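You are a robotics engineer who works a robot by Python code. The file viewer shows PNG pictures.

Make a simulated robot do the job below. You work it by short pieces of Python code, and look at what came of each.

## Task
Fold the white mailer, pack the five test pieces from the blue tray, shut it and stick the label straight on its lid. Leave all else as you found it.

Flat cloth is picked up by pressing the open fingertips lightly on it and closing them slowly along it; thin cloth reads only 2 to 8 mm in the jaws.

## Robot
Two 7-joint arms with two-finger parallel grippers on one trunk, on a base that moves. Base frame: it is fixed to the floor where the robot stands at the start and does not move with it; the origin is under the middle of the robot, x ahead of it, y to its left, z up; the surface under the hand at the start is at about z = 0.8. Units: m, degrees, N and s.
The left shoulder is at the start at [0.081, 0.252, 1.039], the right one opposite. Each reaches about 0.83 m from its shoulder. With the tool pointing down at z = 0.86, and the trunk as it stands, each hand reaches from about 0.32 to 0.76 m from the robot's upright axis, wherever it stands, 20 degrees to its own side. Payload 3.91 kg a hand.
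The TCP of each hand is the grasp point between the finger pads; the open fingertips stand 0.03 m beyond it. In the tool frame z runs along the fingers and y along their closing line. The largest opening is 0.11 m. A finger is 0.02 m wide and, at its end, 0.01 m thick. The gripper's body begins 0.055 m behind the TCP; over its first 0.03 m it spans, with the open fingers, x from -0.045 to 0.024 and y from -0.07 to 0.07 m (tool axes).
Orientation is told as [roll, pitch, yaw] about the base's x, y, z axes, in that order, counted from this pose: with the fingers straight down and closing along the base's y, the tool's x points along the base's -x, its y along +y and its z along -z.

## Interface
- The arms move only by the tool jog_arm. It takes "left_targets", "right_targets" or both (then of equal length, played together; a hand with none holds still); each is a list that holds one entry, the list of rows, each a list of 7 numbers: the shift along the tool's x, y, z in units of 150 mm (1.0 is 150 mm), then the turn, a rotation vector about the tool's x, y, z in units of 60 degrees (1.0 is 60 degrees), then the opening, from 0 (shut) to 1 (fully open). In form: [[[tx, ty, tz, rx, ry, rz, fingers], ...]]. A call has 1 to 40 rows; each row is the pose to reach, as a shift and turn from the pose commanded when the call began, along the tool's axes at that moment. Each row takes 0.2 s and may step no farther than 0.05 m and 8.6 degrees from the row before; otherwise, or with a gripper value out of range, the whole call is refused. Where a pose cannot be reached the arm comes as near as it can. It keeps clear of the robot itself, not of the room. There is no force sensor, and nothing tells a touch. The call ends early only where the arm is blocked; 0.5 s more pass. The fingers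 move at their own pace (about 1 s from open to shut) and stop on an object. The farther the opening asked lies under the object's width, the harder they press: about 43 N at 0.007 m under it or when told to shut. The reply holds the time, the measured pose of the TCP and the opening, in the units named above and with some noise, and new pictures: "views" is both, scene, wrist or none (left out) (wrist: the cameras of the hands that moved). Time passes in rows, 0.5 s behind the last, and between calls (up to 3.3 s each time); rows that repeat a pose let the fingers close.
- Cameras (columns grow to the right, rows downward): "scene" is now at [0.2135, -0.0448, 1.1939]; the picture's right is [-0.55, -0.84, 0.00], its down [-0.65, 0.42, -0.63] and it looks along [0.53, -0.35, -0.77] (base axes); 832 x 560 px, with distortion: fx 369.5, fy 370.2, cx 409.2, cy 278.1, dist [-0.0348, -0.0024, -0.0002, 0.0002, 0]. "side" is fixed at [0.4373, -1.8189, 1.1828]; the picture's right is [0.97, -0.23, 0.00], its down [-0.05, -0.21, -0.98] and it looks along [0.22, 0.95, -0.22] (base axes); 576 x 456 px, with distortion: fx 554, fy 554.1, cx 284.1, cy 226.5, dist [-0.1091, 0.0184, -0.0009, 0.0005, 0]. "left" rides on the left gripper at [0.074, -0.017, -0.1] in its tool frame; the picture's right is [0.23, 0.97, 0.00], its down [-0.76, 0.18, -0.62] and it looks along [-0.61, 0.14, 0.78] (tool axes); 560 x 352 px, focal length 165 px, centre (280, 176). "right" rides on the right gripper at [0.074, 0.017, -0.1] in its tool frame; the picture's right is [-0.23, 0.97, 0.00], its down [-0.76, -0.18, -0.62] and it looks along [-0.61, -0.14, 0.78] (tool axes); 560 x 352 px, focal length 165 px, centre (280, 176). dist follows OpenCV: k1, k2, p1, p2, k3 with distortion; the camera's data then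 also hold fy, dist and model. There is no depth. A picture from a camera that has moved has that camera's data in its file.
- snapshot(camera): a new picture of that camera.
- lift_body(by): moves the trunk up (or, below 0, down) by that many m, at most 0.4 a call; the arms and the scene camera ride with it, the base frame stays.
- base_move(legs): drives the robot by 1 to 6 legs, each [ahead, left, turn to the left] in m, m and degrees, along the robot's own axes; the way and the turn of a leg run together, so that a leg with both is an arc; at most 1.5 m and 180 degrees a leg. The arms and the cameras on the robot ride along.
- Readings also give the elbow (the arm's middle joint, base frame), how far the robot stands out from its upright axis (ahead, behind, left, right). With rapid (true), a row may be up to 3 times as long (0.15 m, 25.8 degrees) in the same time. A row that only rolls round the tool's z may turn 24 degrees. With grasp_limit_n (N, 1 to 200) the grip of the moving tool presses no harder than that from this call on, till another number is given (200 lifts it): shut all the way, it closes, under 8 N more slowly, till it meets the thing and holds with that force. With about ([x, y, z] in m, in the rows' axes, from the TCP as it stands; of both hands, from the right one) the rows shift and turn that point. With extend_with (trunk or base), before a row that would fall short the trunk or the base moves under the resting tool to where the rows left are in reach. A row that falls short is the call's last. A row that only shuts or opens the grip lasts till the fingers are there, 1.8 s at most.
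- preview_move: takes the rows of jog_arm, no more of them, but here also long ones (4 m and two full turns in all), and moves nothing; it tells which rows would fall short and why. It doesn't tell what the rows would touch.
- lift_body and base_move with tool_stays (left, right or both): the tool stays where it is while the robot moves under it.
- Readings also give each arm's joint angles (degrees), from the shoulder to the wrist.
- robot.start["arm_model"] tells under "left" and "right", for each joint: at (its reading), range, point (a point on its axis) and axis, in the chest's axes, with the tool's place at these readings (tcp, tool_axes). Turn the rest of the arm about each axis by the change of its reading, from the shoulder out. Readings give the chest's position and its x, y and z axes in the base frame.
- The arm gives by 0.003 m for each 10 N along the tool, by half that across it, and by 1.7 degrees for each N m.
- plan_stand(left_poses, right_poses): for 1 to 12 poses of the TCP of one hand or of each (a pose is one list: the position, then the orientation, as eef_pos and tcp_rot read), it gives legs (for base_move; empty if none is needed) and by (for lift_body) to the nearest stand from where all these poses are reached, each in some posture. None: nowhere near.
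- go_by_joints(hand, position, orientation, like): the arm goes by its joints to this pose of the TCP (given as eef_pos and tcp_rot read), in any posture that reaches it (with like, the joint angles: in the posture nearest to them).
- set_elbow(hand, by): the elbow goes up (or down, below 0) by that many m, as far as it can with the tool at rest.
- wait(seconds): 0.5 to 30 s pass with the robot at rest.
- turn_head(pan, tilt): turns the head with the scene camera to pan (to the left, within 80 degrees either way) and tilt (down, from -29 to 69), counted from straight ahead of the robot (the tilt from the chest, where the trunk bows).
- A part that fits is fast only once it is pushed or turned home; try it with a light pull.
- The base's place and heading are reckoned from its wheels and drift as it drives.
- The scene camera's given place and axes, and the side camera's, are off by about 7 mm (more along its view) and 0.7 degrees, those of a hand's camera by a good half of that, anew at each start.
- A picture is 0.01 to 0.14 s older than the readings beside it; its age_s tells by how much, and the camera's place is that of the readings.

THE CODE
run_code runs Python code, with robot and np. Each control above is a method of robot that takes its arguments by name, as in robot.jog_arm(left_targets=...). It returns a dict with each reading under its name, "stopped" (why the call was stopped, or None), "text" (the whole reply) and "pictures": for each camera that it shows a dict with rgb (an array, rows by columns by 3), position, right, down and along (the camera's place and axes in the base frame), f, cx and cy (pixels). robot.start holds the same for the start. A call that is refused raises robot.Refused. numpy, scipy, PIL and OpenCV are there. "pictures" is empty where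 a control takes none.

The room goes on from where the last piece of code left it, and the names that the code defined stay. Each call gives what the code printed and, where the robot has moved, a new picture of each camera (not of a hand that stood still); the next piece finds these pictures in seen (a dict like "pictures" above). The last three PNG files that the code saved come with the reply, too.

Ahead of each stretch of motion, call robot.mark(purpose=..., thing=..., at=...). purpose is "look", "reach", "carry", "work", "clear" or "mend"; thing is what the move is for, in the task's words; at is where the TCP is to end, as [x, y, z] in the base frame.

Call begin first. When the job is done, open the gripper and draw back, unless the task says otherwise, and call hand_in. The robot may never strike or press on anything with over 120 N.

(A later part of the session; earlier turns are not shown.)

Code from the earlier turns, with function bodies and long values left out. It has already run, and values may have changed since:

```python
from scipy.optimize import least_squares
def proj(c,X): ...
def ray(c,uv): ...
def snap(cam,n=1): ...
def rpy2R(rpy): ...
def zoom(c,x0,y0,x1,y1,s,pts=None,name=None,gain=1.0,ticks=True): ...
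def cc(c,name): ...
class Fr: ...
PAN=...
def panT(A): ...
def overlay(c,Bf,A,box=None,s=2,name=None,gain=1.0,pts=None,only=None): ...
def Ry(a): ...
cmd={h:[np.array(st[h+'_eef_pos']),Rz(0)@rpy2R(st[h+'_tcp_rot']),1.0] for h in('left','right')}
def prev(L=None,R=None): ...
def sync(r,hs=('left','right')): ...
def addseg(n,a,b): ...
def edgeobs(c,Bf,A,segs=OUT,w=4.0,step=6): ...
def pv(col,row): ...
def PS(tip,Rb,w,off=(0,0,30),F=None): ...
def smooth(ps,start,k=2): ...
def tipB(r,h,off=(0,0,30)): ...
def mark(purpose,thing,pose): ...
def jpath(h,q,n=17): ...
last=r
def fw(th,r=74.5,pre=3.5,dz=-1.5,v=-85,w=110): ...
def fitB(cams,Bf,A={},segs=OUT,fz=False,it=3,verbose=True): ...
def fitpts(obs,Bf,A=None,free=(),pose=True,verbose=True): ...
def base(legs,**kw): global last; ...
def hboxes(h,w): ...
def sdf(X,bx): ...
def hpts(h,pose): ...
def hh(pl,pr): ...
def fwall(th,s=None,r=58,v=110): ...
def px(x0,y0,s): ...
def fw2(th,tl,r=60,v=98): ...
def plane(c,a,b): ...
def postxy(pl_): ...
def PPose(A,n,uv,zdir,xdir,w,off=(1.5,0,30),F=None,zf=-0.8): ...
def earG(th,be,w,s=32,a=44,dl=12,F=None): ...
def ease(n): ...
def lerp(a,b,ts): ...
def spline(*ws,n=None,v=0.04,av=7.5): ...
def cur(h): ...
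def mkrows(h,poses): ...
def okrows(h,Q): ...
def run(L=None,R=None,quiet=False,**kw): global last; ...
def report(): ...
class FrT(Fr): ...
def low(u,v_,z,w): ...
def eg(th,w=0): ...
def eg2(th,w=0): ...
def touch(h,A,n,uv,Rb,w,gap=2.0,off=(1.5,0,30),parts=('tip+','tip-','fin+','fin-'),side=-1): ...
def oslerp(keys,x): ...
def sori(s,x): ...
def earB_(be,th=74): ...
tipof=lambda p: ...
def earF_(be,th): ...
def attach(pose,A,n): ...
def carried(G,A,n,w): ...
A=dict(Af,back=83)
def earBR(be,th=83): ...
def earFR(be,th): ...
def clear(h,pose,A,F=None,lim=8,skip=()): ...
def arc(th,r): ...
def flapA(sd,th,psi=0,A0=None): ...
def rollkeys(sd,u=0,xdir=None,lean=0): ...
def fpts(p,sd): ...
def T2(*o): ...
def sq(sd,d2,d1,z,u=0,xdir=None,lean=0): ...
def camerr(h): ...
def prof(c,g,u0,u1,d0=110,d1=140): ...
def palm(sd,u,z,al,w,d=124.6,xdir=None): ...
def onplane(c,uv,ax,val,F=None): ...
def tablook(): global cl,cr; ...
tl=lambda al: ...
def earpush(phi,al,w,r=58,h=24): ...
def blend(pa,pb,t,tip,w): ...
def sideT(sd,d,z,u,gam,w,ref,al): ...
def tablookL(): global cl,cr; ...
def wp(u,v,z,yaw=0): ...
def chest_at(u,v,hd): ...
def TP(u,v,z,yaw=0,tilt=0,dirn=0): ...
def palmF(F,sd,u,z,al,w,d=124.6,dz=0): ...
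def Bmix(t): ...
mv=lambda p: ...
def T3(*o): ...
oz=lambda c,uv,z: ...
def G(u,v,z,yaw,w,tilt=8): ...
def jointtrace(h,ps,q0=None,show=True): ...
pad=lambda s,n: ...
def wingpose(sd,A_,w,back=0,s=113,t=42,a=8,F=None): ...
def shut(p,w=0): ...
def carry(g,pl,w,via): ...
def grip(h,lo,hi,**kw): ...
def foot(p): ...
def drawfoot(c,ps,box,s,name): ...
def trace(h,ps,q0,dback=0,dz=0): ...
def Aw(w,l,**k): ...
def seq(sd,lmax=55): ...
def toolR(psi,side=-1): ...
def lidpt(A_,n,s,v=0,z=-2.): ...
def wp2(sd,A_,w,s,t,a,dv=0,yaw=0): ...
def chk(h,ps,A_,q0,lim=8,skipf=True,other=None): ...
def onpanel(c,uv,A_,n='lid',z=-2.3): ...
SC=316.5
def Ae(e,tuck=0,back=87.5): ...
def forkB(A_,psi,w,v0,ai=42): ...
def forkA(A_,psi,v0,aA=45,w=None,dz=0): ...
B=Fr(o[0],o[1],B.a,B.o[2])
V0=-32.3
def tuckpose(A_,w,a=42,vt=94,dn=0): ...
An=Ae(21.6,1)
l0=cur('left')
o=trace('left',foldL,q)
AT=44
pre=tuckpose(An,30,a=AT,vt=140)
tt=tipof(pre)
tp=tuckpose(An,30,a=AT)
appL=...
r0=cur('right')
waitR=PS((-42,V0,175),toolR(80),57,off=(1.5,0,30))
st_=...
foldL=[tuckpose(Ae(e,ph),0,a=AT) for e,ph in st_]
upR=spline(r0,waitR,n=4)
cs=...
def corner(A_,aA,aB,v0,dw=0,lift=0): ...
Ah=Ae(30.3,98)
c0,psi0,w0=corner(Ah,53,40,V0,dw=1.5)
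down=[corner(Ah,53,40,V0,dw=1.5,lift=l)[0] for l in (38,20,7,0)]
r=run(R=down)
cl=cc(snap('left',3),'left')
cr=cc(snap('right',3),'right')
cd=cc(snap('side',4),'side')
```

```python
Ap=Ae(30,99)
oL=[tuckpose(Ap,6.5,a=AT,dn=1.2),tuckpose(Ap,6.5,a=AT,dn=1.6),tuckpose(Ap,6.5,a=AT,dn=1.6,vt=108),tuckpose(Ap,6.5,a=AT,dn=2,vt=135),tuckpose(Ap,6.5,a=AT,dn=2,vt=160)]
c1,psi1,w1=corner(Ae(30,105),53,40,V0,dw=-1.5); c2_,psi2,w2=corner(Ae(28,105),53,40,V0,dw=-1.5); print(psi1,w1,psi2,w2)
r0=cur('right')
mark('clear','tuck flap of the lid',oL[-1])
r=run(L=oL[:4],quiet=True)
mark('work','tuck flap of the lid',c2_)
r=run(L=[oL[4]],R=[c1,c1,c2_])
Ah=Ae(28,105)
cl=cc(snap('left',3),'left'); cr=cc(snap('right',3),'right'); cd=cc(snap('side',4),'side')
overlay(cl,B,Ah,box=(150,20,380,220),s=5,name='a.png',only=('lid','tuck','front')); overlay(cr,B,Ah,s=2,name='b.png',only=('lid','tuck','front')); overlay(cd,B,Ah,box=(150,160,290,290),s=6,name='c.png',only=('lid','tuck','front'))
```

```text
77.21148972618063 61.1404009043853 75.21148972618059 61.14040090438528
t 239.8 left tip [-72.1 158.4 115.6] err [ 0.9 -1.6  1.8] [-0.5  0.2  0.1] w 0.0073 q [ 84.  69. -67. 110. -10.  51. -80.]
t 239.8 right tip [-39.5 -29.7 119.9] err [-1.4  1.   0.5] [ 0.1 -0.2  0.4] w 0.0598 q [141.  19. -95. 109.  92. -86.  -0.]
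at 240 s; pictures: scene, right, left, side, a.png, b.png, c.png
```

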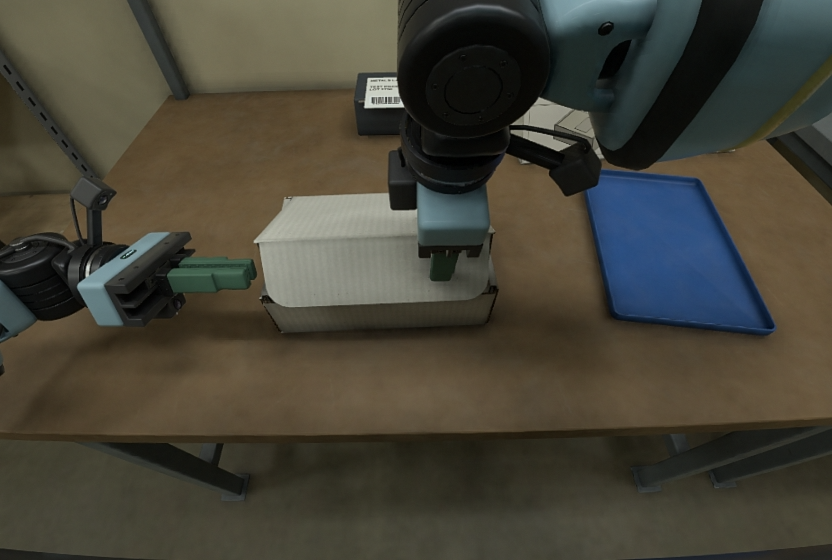

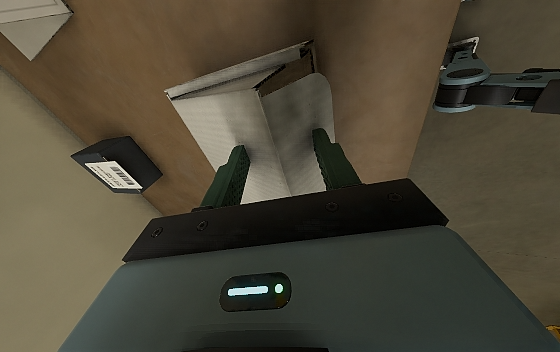

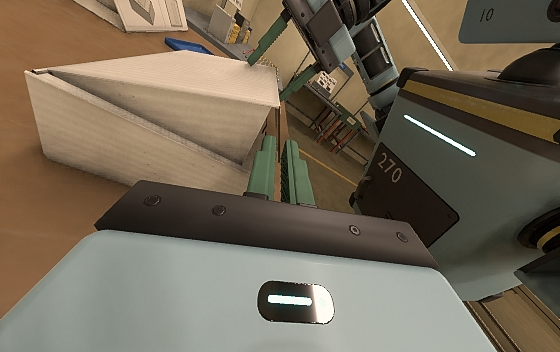

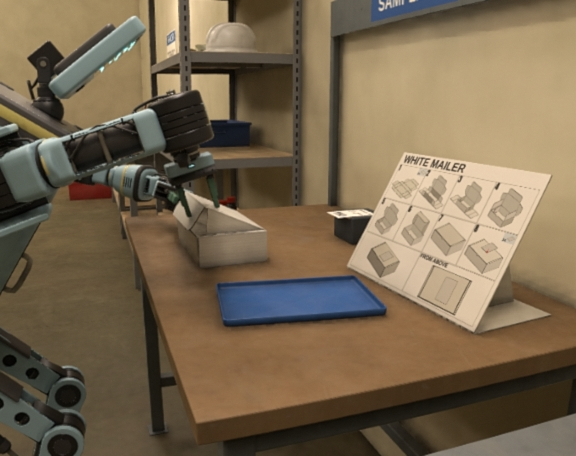

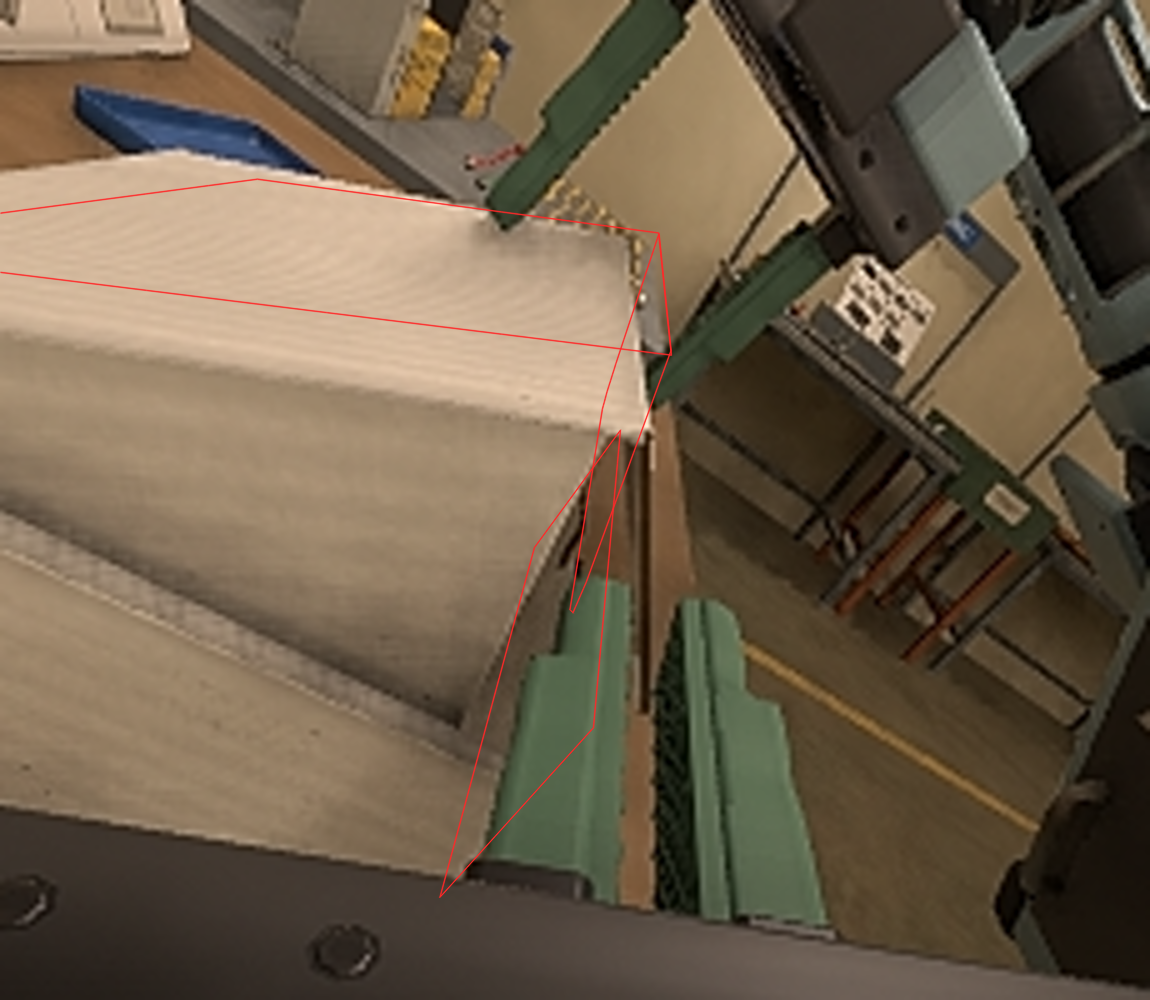

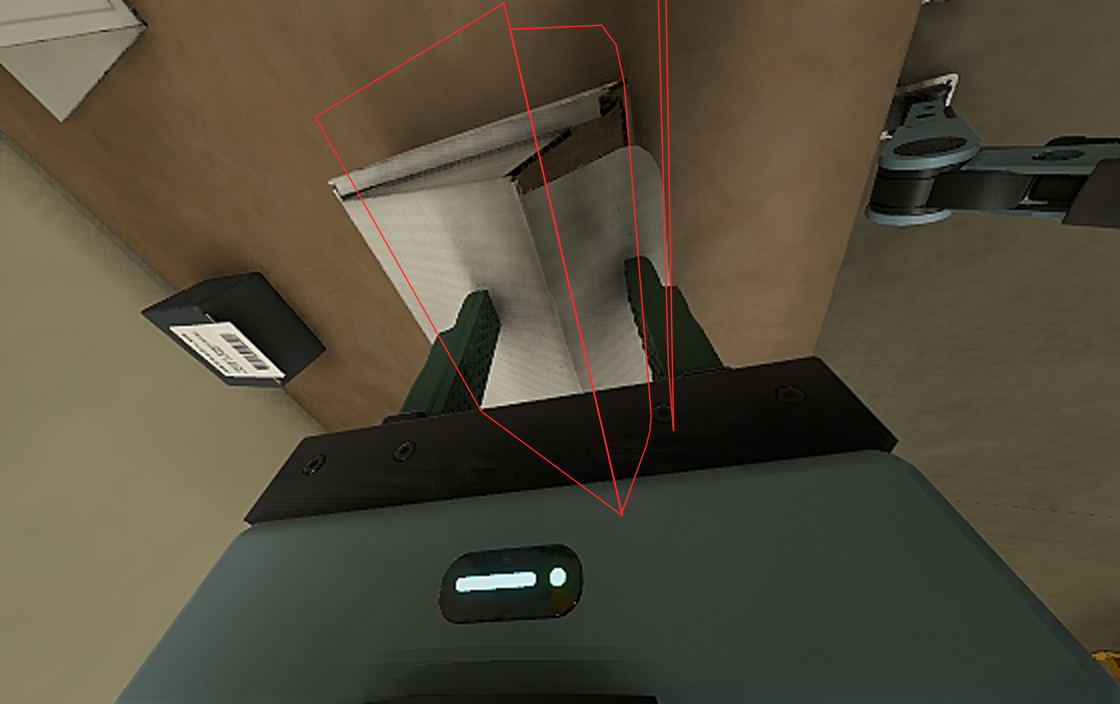

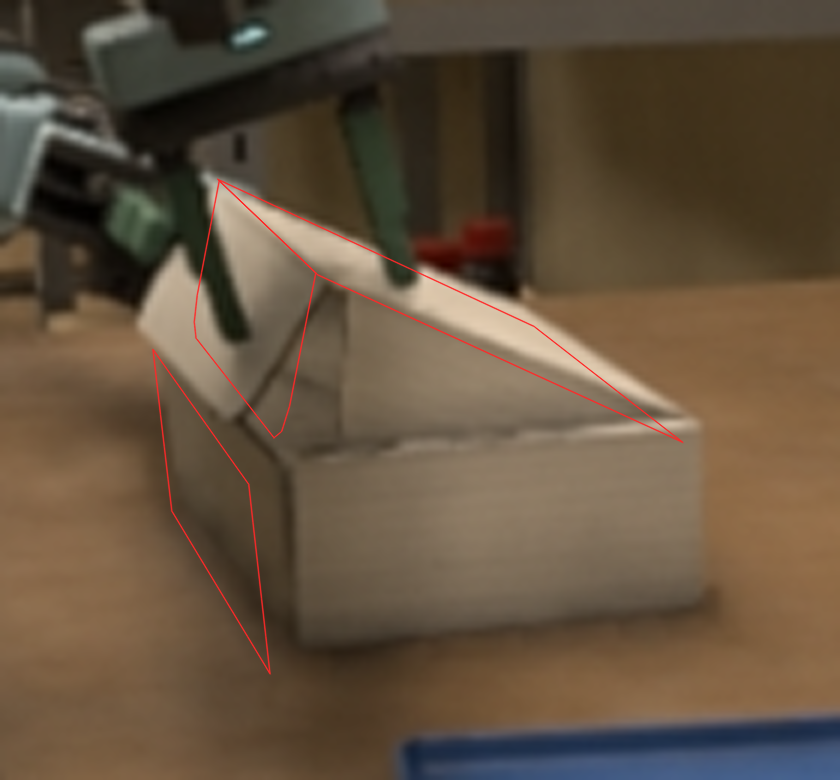

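```python
cs=cc(snap('scene',6),'scene'); cl=cc(snap('left',6),'left'); cr=cc(snap('right',6),'right'); cd=cc(snap('side',6),'side')
zoom(cs,235,180,525,345,5,name='a.png',gain=1.2); zoom(cr,150,20,360,200,6,name='b.png',gain=1.3); zoom(cl,0,30,330,230,4,name='c.png')
```

```text
at 240 s; pictures: a.png, b.png, c.png
```

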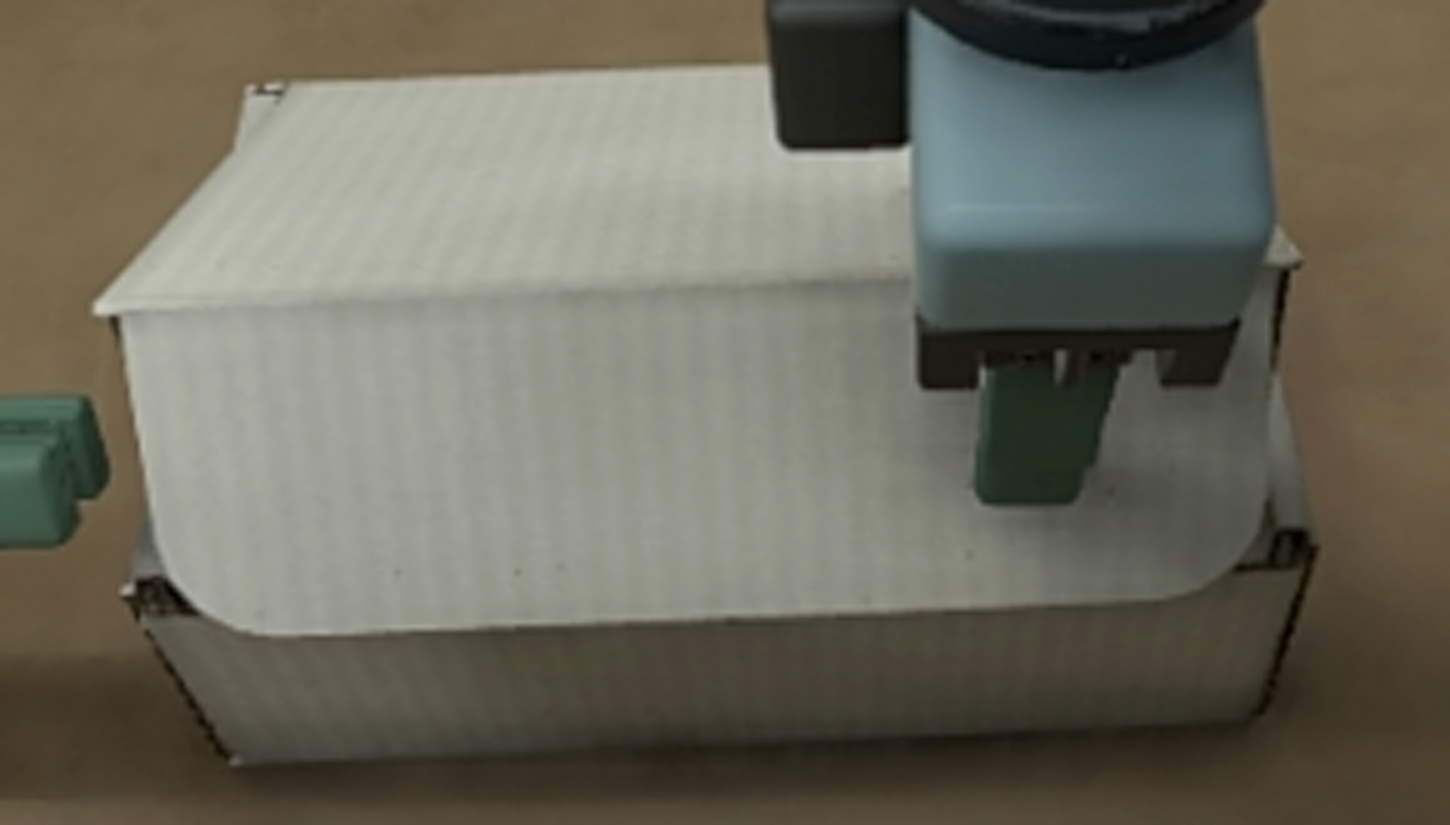

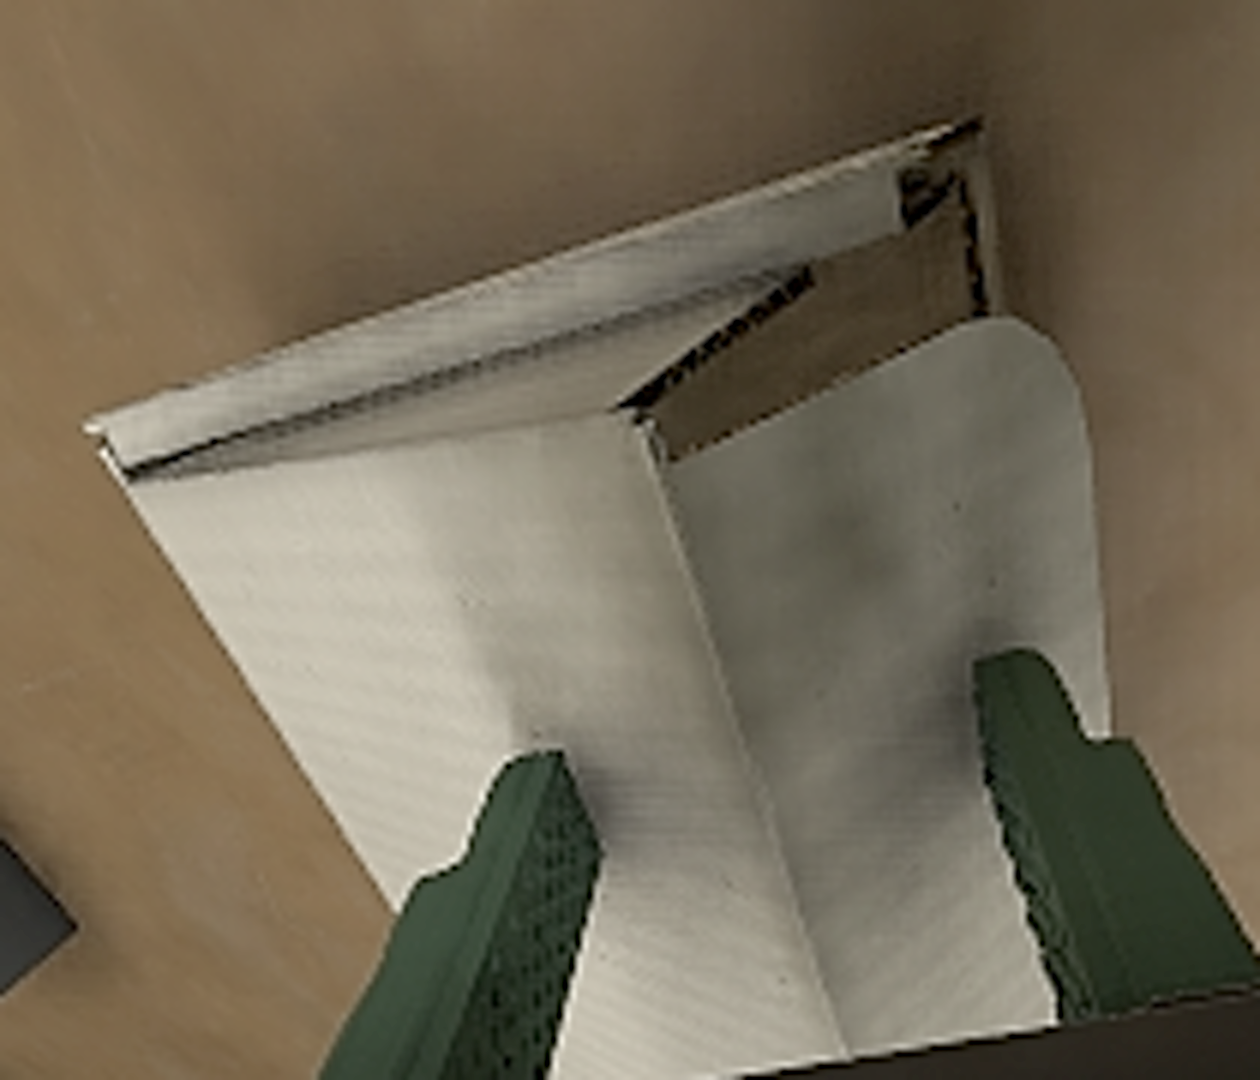

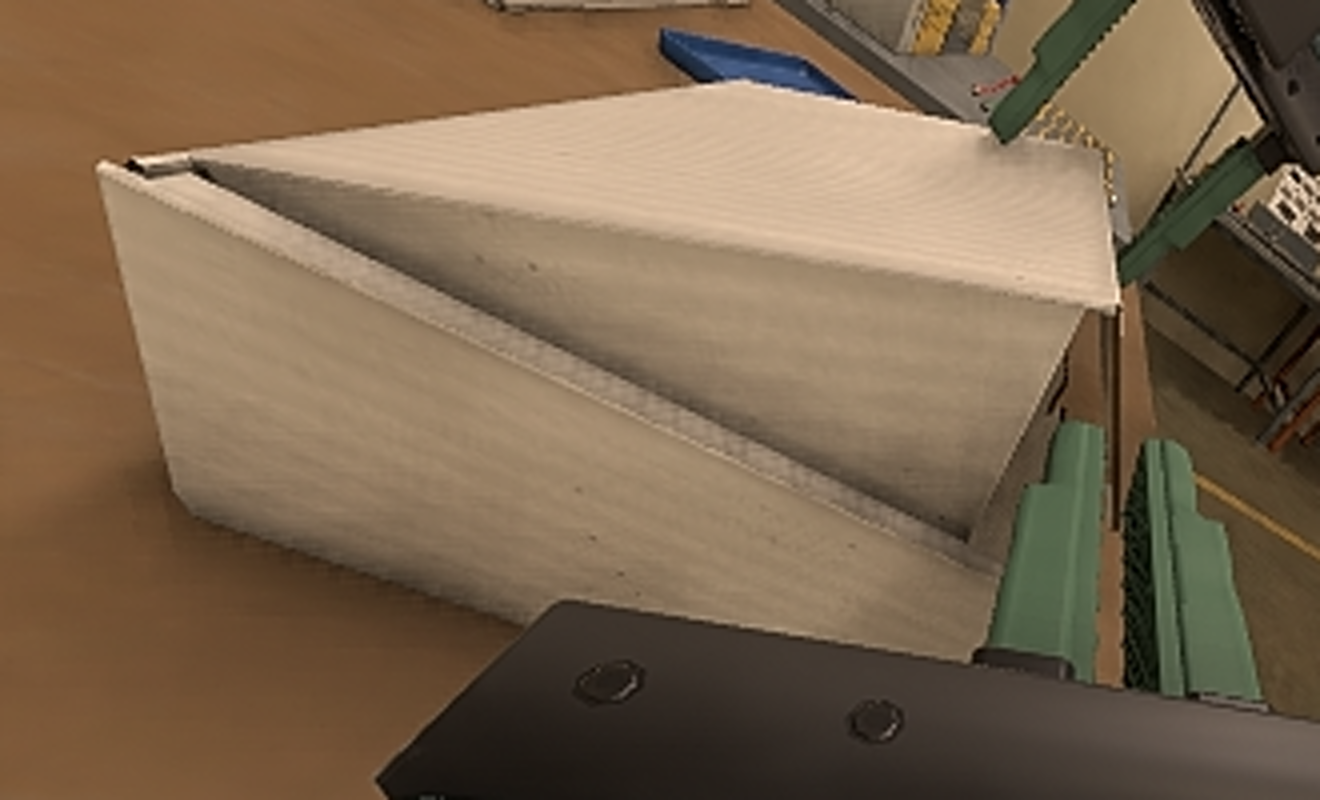

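```python
def fitbox(pts,lines,F0,x0,free=('e','tuck','back'),verbose=True):
    """pts: (cam,px,panel,(s,v,z)); lines: (cam,px,panel,(s,z)) line along v"""
    def un(z):
        o=F0.w(np.array([z[0],z[1],0])/1000); d=dict(x0); d.update(zip(free,z[3:])); A_=Ae(d['e'],d['tuck'],d['back']); A_['front']=d.get('front',86)
        return Fr(o[0],o[1],F0.a+z[2],F0.o[2]),A_,d
    def f(z):
        F_,A_,d=un(z); out=[]
        for c,q,n,(s,v,zz) in pts: out+=list(proj(c,F_.w(lidpt(A_,n,s,v,zz)[None]/1000))[0]-q)
        for c,q,n,(s,zz) in lines:
            P=F_.w(np.array([lidpt(A_,n,s,v,zz) for v in(-100,100)])/1000); o=np.array(c['position']); nn=np.cross(P[0]-o,P[1]-o); nn/=np.linalg.norm(nn)
            out.append(ray(c,np.array(q,float))[0]@nn/np.linalg.norm(ray(c,np.array(q,float))[0])*c['f'])
        return np.r_[out,(z[3:]-[x0[k] for k in free])*0.01]
    s=least_squares(f,np.r_[0,0,0,[x0[k] for k in free]],loss='soft_l1'); F_,A_,d=un(s.x)
    if verbose: print('res',s.fun.round(1),'\nshift',s.x[:3].round(1),{k:round(v,1) for k,v in d.items()})
    return F_,A_,d
fs=px(235,180,5); fr=px(150,20,6); fl=px(0,30,4)
pts=[(cs,fs(95,308),'lid',(SC+1,117.6,-2)),(cs,fs(1302,262),'lid',(SC+1,-117.6,-2)),(cs,fs(122,592),'base',(-81,128.4,76)),(cs,fs(1316,545),'base',(-81,-128.4,76)),(cs,fs(246,87),'base',(81.5,128.4,76)),
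     (cs,fs(230,760),'base',(-82,127,0)),(cs,fs(1260,713),'base',(-82,-127,0)),(cr,fr(645,412),'lid',(SC+1,-117.6,-2)),(cr,fr(84,428),'base',(81.5,-128.4,76)),(cl,fl(1117,308),'lid',(SC+1,117.6,-2)),(cl,fl(100,165),'base',(81.5,128.4,76))]
lines=[(cs,fs(400,632),'tuck',(384,-2.3)),(cs,fs(1000,607),'tuck',(384,-2.3)),(cr,fr(1095,520),'tuck',(384,-2.3)),(cr,fr(1108,700),'tuck',(384,-2.3)),(cr,fr(975,260),'front',(-156.5,-1)),(cs,fs(1262,570),'front',(-156.5,-1)),(cs,fs(170,613),'front',(-156.5,-1))]
print(PAN['front'])
B2,A2,d2=fitbox(pts,lines,B,dict(e=28,tuck=80,back=87.5,front=86),free=('e','tuck','back','front'))
print('tuck tip',lidpt(A2,'tuck',384,0,-2.3).round(1),lidpt(A2,'tuck',384,0,0).round(1),'front top',lidpt(A2,'front',-156.5,0,-1).round(1))
Rr=rpy2R(last['right_tcp_rot']); pr=np.array(last['right_eef_pos']); w=last['right_width']
for sg,n in((-1,'lid'),(1,'tuck')):
    P=B2.l(pr+Rr@np.array([.0015,sg*w/2,.03]))*1000; R_,t_=panT(A2)[n]; print(n,P.round(1),(R_.T@(P-t_*1000)-[SC,0,0]).round(1))
print('left tip in new frame',(B2.l(np.array(last['left_eef_pos'])+rpy2R(last['left_tcp_rot'])[:,2]*.03)*1000).round(1))
overlay(cs,B2,A2,box=(200,150,620,400),s=3,name='a.png')
```

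```text
('base', (-81.5, 0), (0, 1), [(-81.5, -125), (-156, -125), (-156, 125), (-81.5, 125)])
res [-1.8 -0.2 -0.9 -0.7  0.6 -2.3 -1.4 -2.9  0.  -0.9  0.3 -0.5 -2.1  0.   0.1 -1.6  0.2 -0.3 -0.1  1.6  0.7  1.4 -1.  -1.1  0.4  0.4  1.1 -0.9 -0.3
 -0.   0.   0.  -0. ] 
shift [12.7 36.8  2.6] {'e': np.float64(24.1), 'tuck': np.float64(81.2), 'back': np.float64(88.9), 'front': np.float64(85.3)}
tuck tip [-101.7    0.    84.7] [-99.8   0.   83.5] front top [-88.7   0.   74.7]
lid [-26.4 -66.7 127.6] [-38.8 -66.7  -3.5]
tuck [-84.1 -64.4 112.1] [ 34.9 -64.4  -2.3]
left tip in new frame [-79.1 125.4 115.6]
at 240 s; pictures: a.png
```

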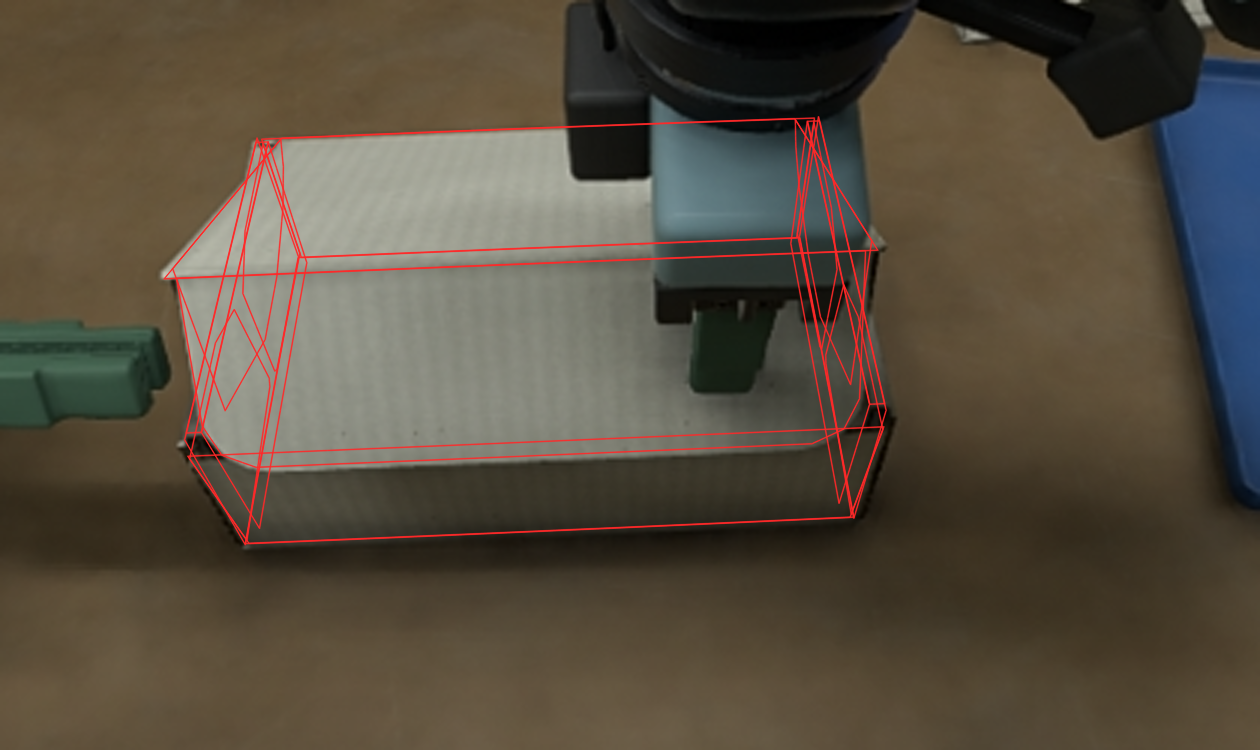

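```python
Bprev=B; B=B2
def Ae(e,tuck=0,back=88.9): return {**A,'wL':88,'wR':88,'front':85.3,'back':back,'lid':180-back-e,'tuck':tuck}
An=Ae(24.1,81.2)
for q in [(1082,312),(1040,390),(1000,470),(970,538)]:
    X=onpanel(cl,fl(*q),An,'wL',-2.3); print('wingL edge s,t',(X[:2]-[156.5,116]).round(1))
for q in [(625,408),(720,335),(810,270)]:
    X=onpanel(cr,fr(*q),An,'wR',-2.3); print('wingR edge s,t',(X[:2]-[156.5,-116]).round(1))
print('wall top outer edge',[onplane(cl,fl(*q),1,128.4).round(1) for q in [(110,172),(500,345),(965,565)]])
print('wall top inner edge',[onplane(cl,fl(*q),1,120.5).round(1) for q in [(200,175),(600,370),(965,543)]])
print('lid corner',onpanel(cl,fl(1117,308),An).round(1))
```

```text
wingL edge s,t [154.1  -1.3]
wingL edge s,t [147.5  16. ]
wingL edge s,t [140.5  36.3]
wingL edge s,t [134.5  56.2]
wingR edge s,t [162.    5.4]
wingR edge s,t [153.1 -19. ]
wingR edge s,t [143.6 -48.6]
wall top outer edge [array([ 80.7, 128.4,  76.3]), array([ 30.1, 128.4,  77.8]), array([-63.5, 128.4,  76.7])]
wall top inner edge [array([ 76.3, 120.5,  77.4]), array([ 17.6, 120.5,  76.6]), array([-62.3, 120.5,  76.8])]
lid corner [317.7 114.9  -2.3]
at 240 s; pictures: none, as the robot has not moved
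```

```python
AT=41
l0=cur('left')
appL=[blend(l0,tuckpose(An,16,a=AT,vt=126),0.5,(tipof(l0)+tipof(tuckpose(An,16,a=AT,vt=126)))/2,16),tuckpose(An,16,a=AT,vt=126),tuckpose(An,16,a=AT,vt=117),tuckpose(An,16,a=AT,vt=103),tuckpose(An,16,a=AT,vt=95)]
print([ (tipof(p).round(),clear('left',p,An,lim=7)) for p in appL], prev(L=appL))
mark('mend','tuck flap of the lid',appL[-1])
r=run(L=appL)
cl=cc(snap('left',3),'left'); cs=cc(snap('scene',3),'scene')
overlay(cl,B,An,box=(150,20,380,220),s=5,name='a.png',only=('lid','tuck','front')); overlay(cs,B,An,box=(200,150,620,400),s=3,name='b.png',only=('lid','tuck','front'))
```

```text
[(array([-84., 127., 109.]), {}), (array([-87., 126., 105.]), {}), (array([-87., 117., 105.]), {}), (array([-87., 103., 105.]), {'tuck/tip-': 6.8}), (array([-87.,  95., 105.]), {'tuck/tip-': 6.8})] every row is in reach
t 241.3 left tip [-87.3  96.7 105.3] err [-0.2  1.7 -0.1] [-0.2  0.3  0. ] w 0.0163 q [ 86.  68. -72. 115.  -8.  42. -71.]
t 241.3 right tip [-54.8 -64.4 120.1] err [-1.   0.8  0.7] [-0.  -0.1  0.4] w 0.0598 q [141.  19. -95. 109.  92. -86.  -0.]
at 241 s; pictures: scene, left, side, a.png, b.png
```

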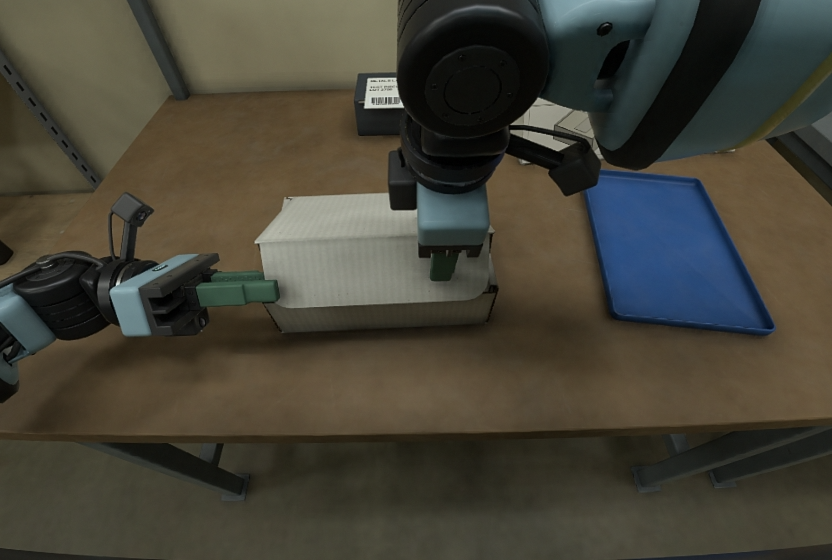

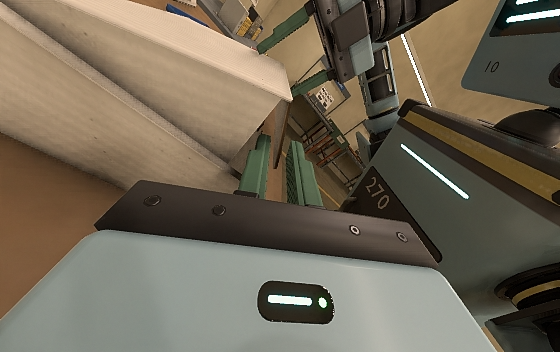

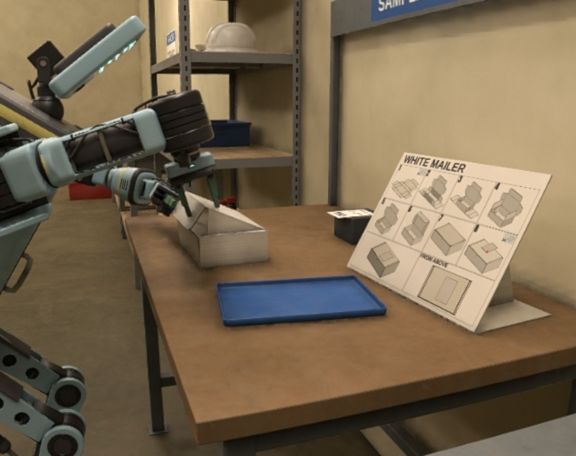

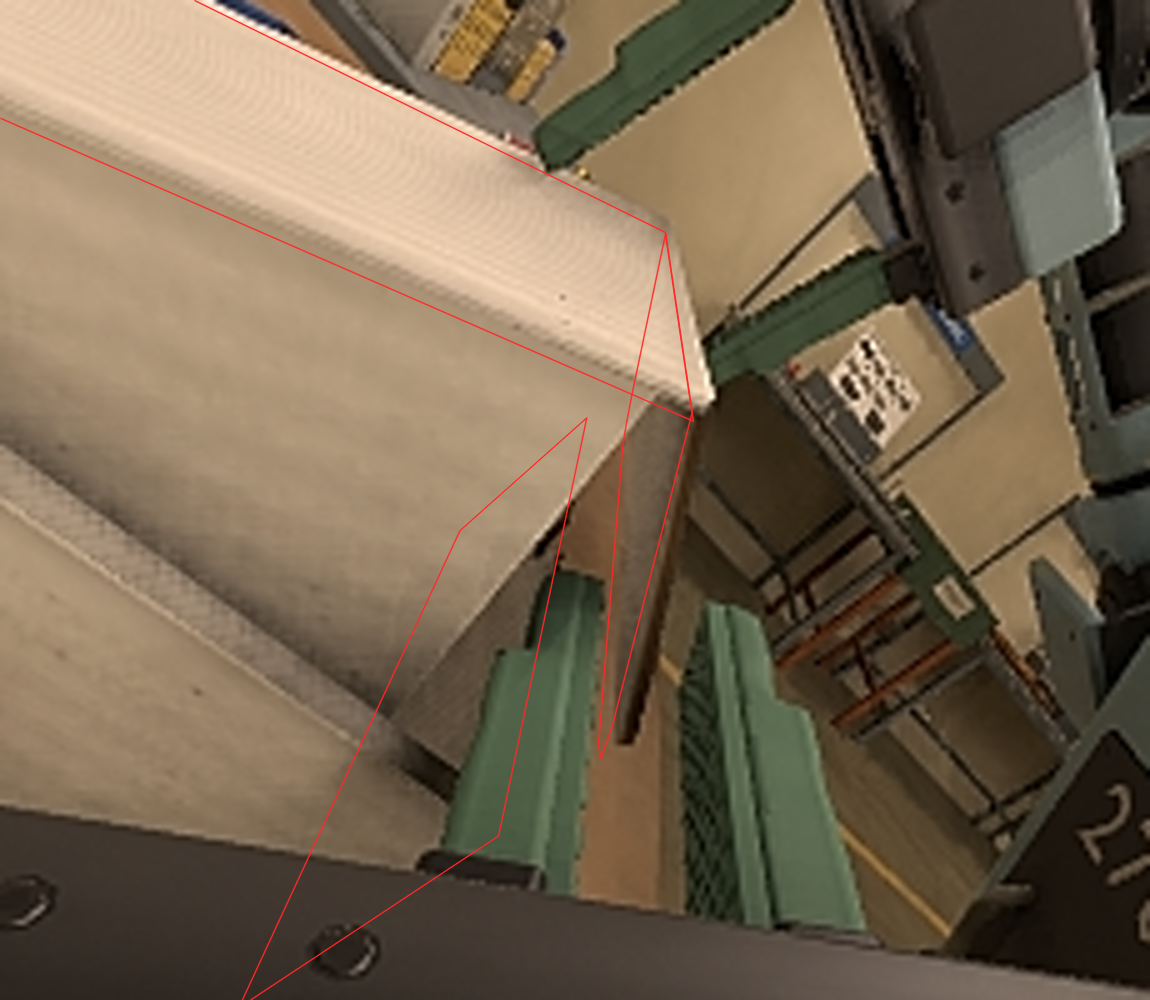

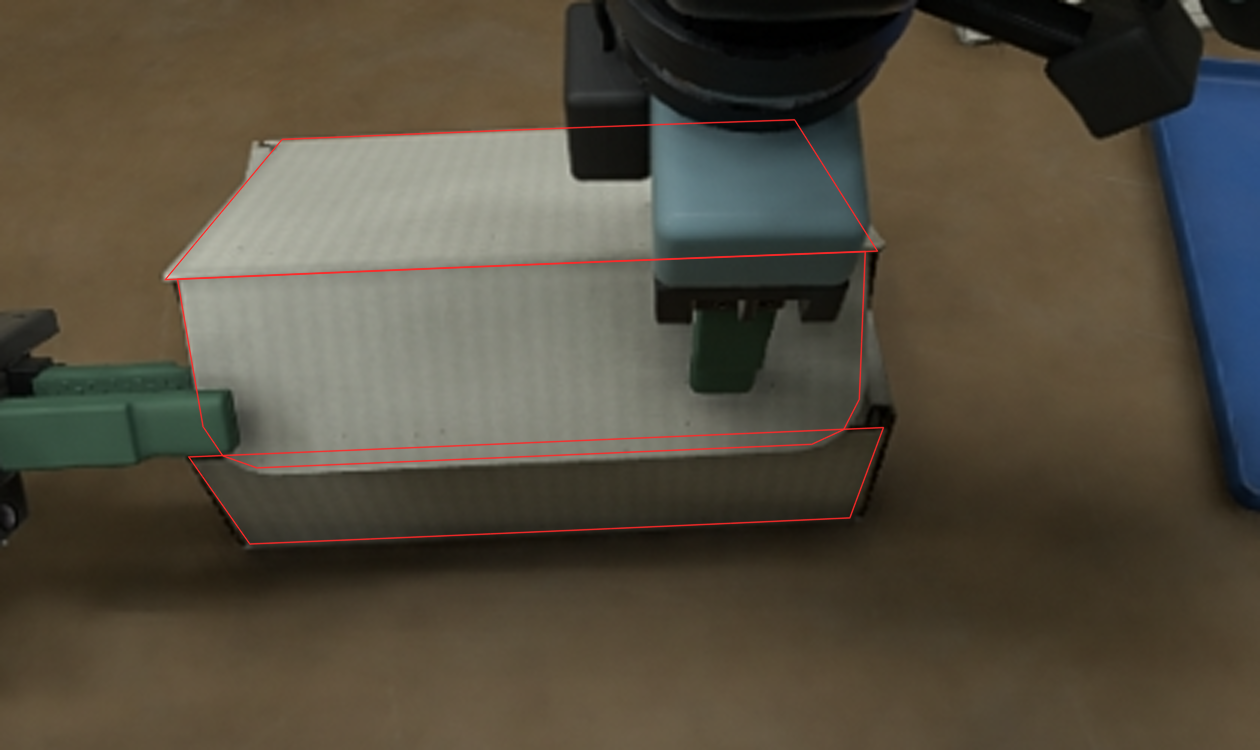

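```python
r0=cur('right'); t0=tipof(r0); VP=-25
hov=PS((-38,VP,156),toolR(88),0,off=(1.5,0,30))
upR=[blend(r0,hov,0.1,t0+[-5,0,18],60),blend(r0,hov,0.3,t0+[-6,3,42],60),blend(r0,hov,0.6,(-52,-48,168),0),blend(r0,hov,0.9,(-43,-33,163),0),hov]
st_=[(24.1,81.2),(24.8,83),(25.8,88),(26.2,93),(26,97.5),(25.7,100)]
foldL=[tuckpose(Ae(e,ph),0,a=AT,vt=95) for e,ph in st_]
print(prev(L=foldL,R=upR+[hov]),hh(foldL[-1],hov))
mark('work','tuck flap of the lid',foldL[-1])
r=run(L=[shut(cur('left'))],quiet=True); print(r['left_width'])
if r['left_width']<0.005:
    r=run(L=foldL,R=upR)
    Ax=Ae(25.7,100)
    cs=cc(snap('scene',3),'scene'); cl=cc(snap('left',3),'left'); cr=cc(snap('right',3),'right')
    overlay(cs,B,Ax,box=(200,150,620,400),s=3,name='a.png',only=('lid','tuck','front')); overlay(cl,B,Ax,box=(150,20,380,220),s=5,name='b.png',only=('lid','tuck','front')); overlay(cr,B,Ax,box=(170,0,400,200),s=5,name='c.png',only=('lid','tuck','front'),gain=1.3)
```

```text
every row is in reach 119.0
0.0016
t 243.4 left tip [-73.7  95.9 105.8] err [0.  0.9 2. ] [-0.1  0.7  0.3] w 0.0016 q [ 83.  66. -67. 113. -12.  43. -84.]
t 243.4 right tip [-40.4 -22.  153.7] err [-2.5  1.7 -2.3] [-0.3 -0.2 -0.3] w 0.0003 q [141.  10. -90.  88. 105. -93. -14.]
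at 243 s; pictures: scene, right, left, side, a.png, b.png, c.png
```

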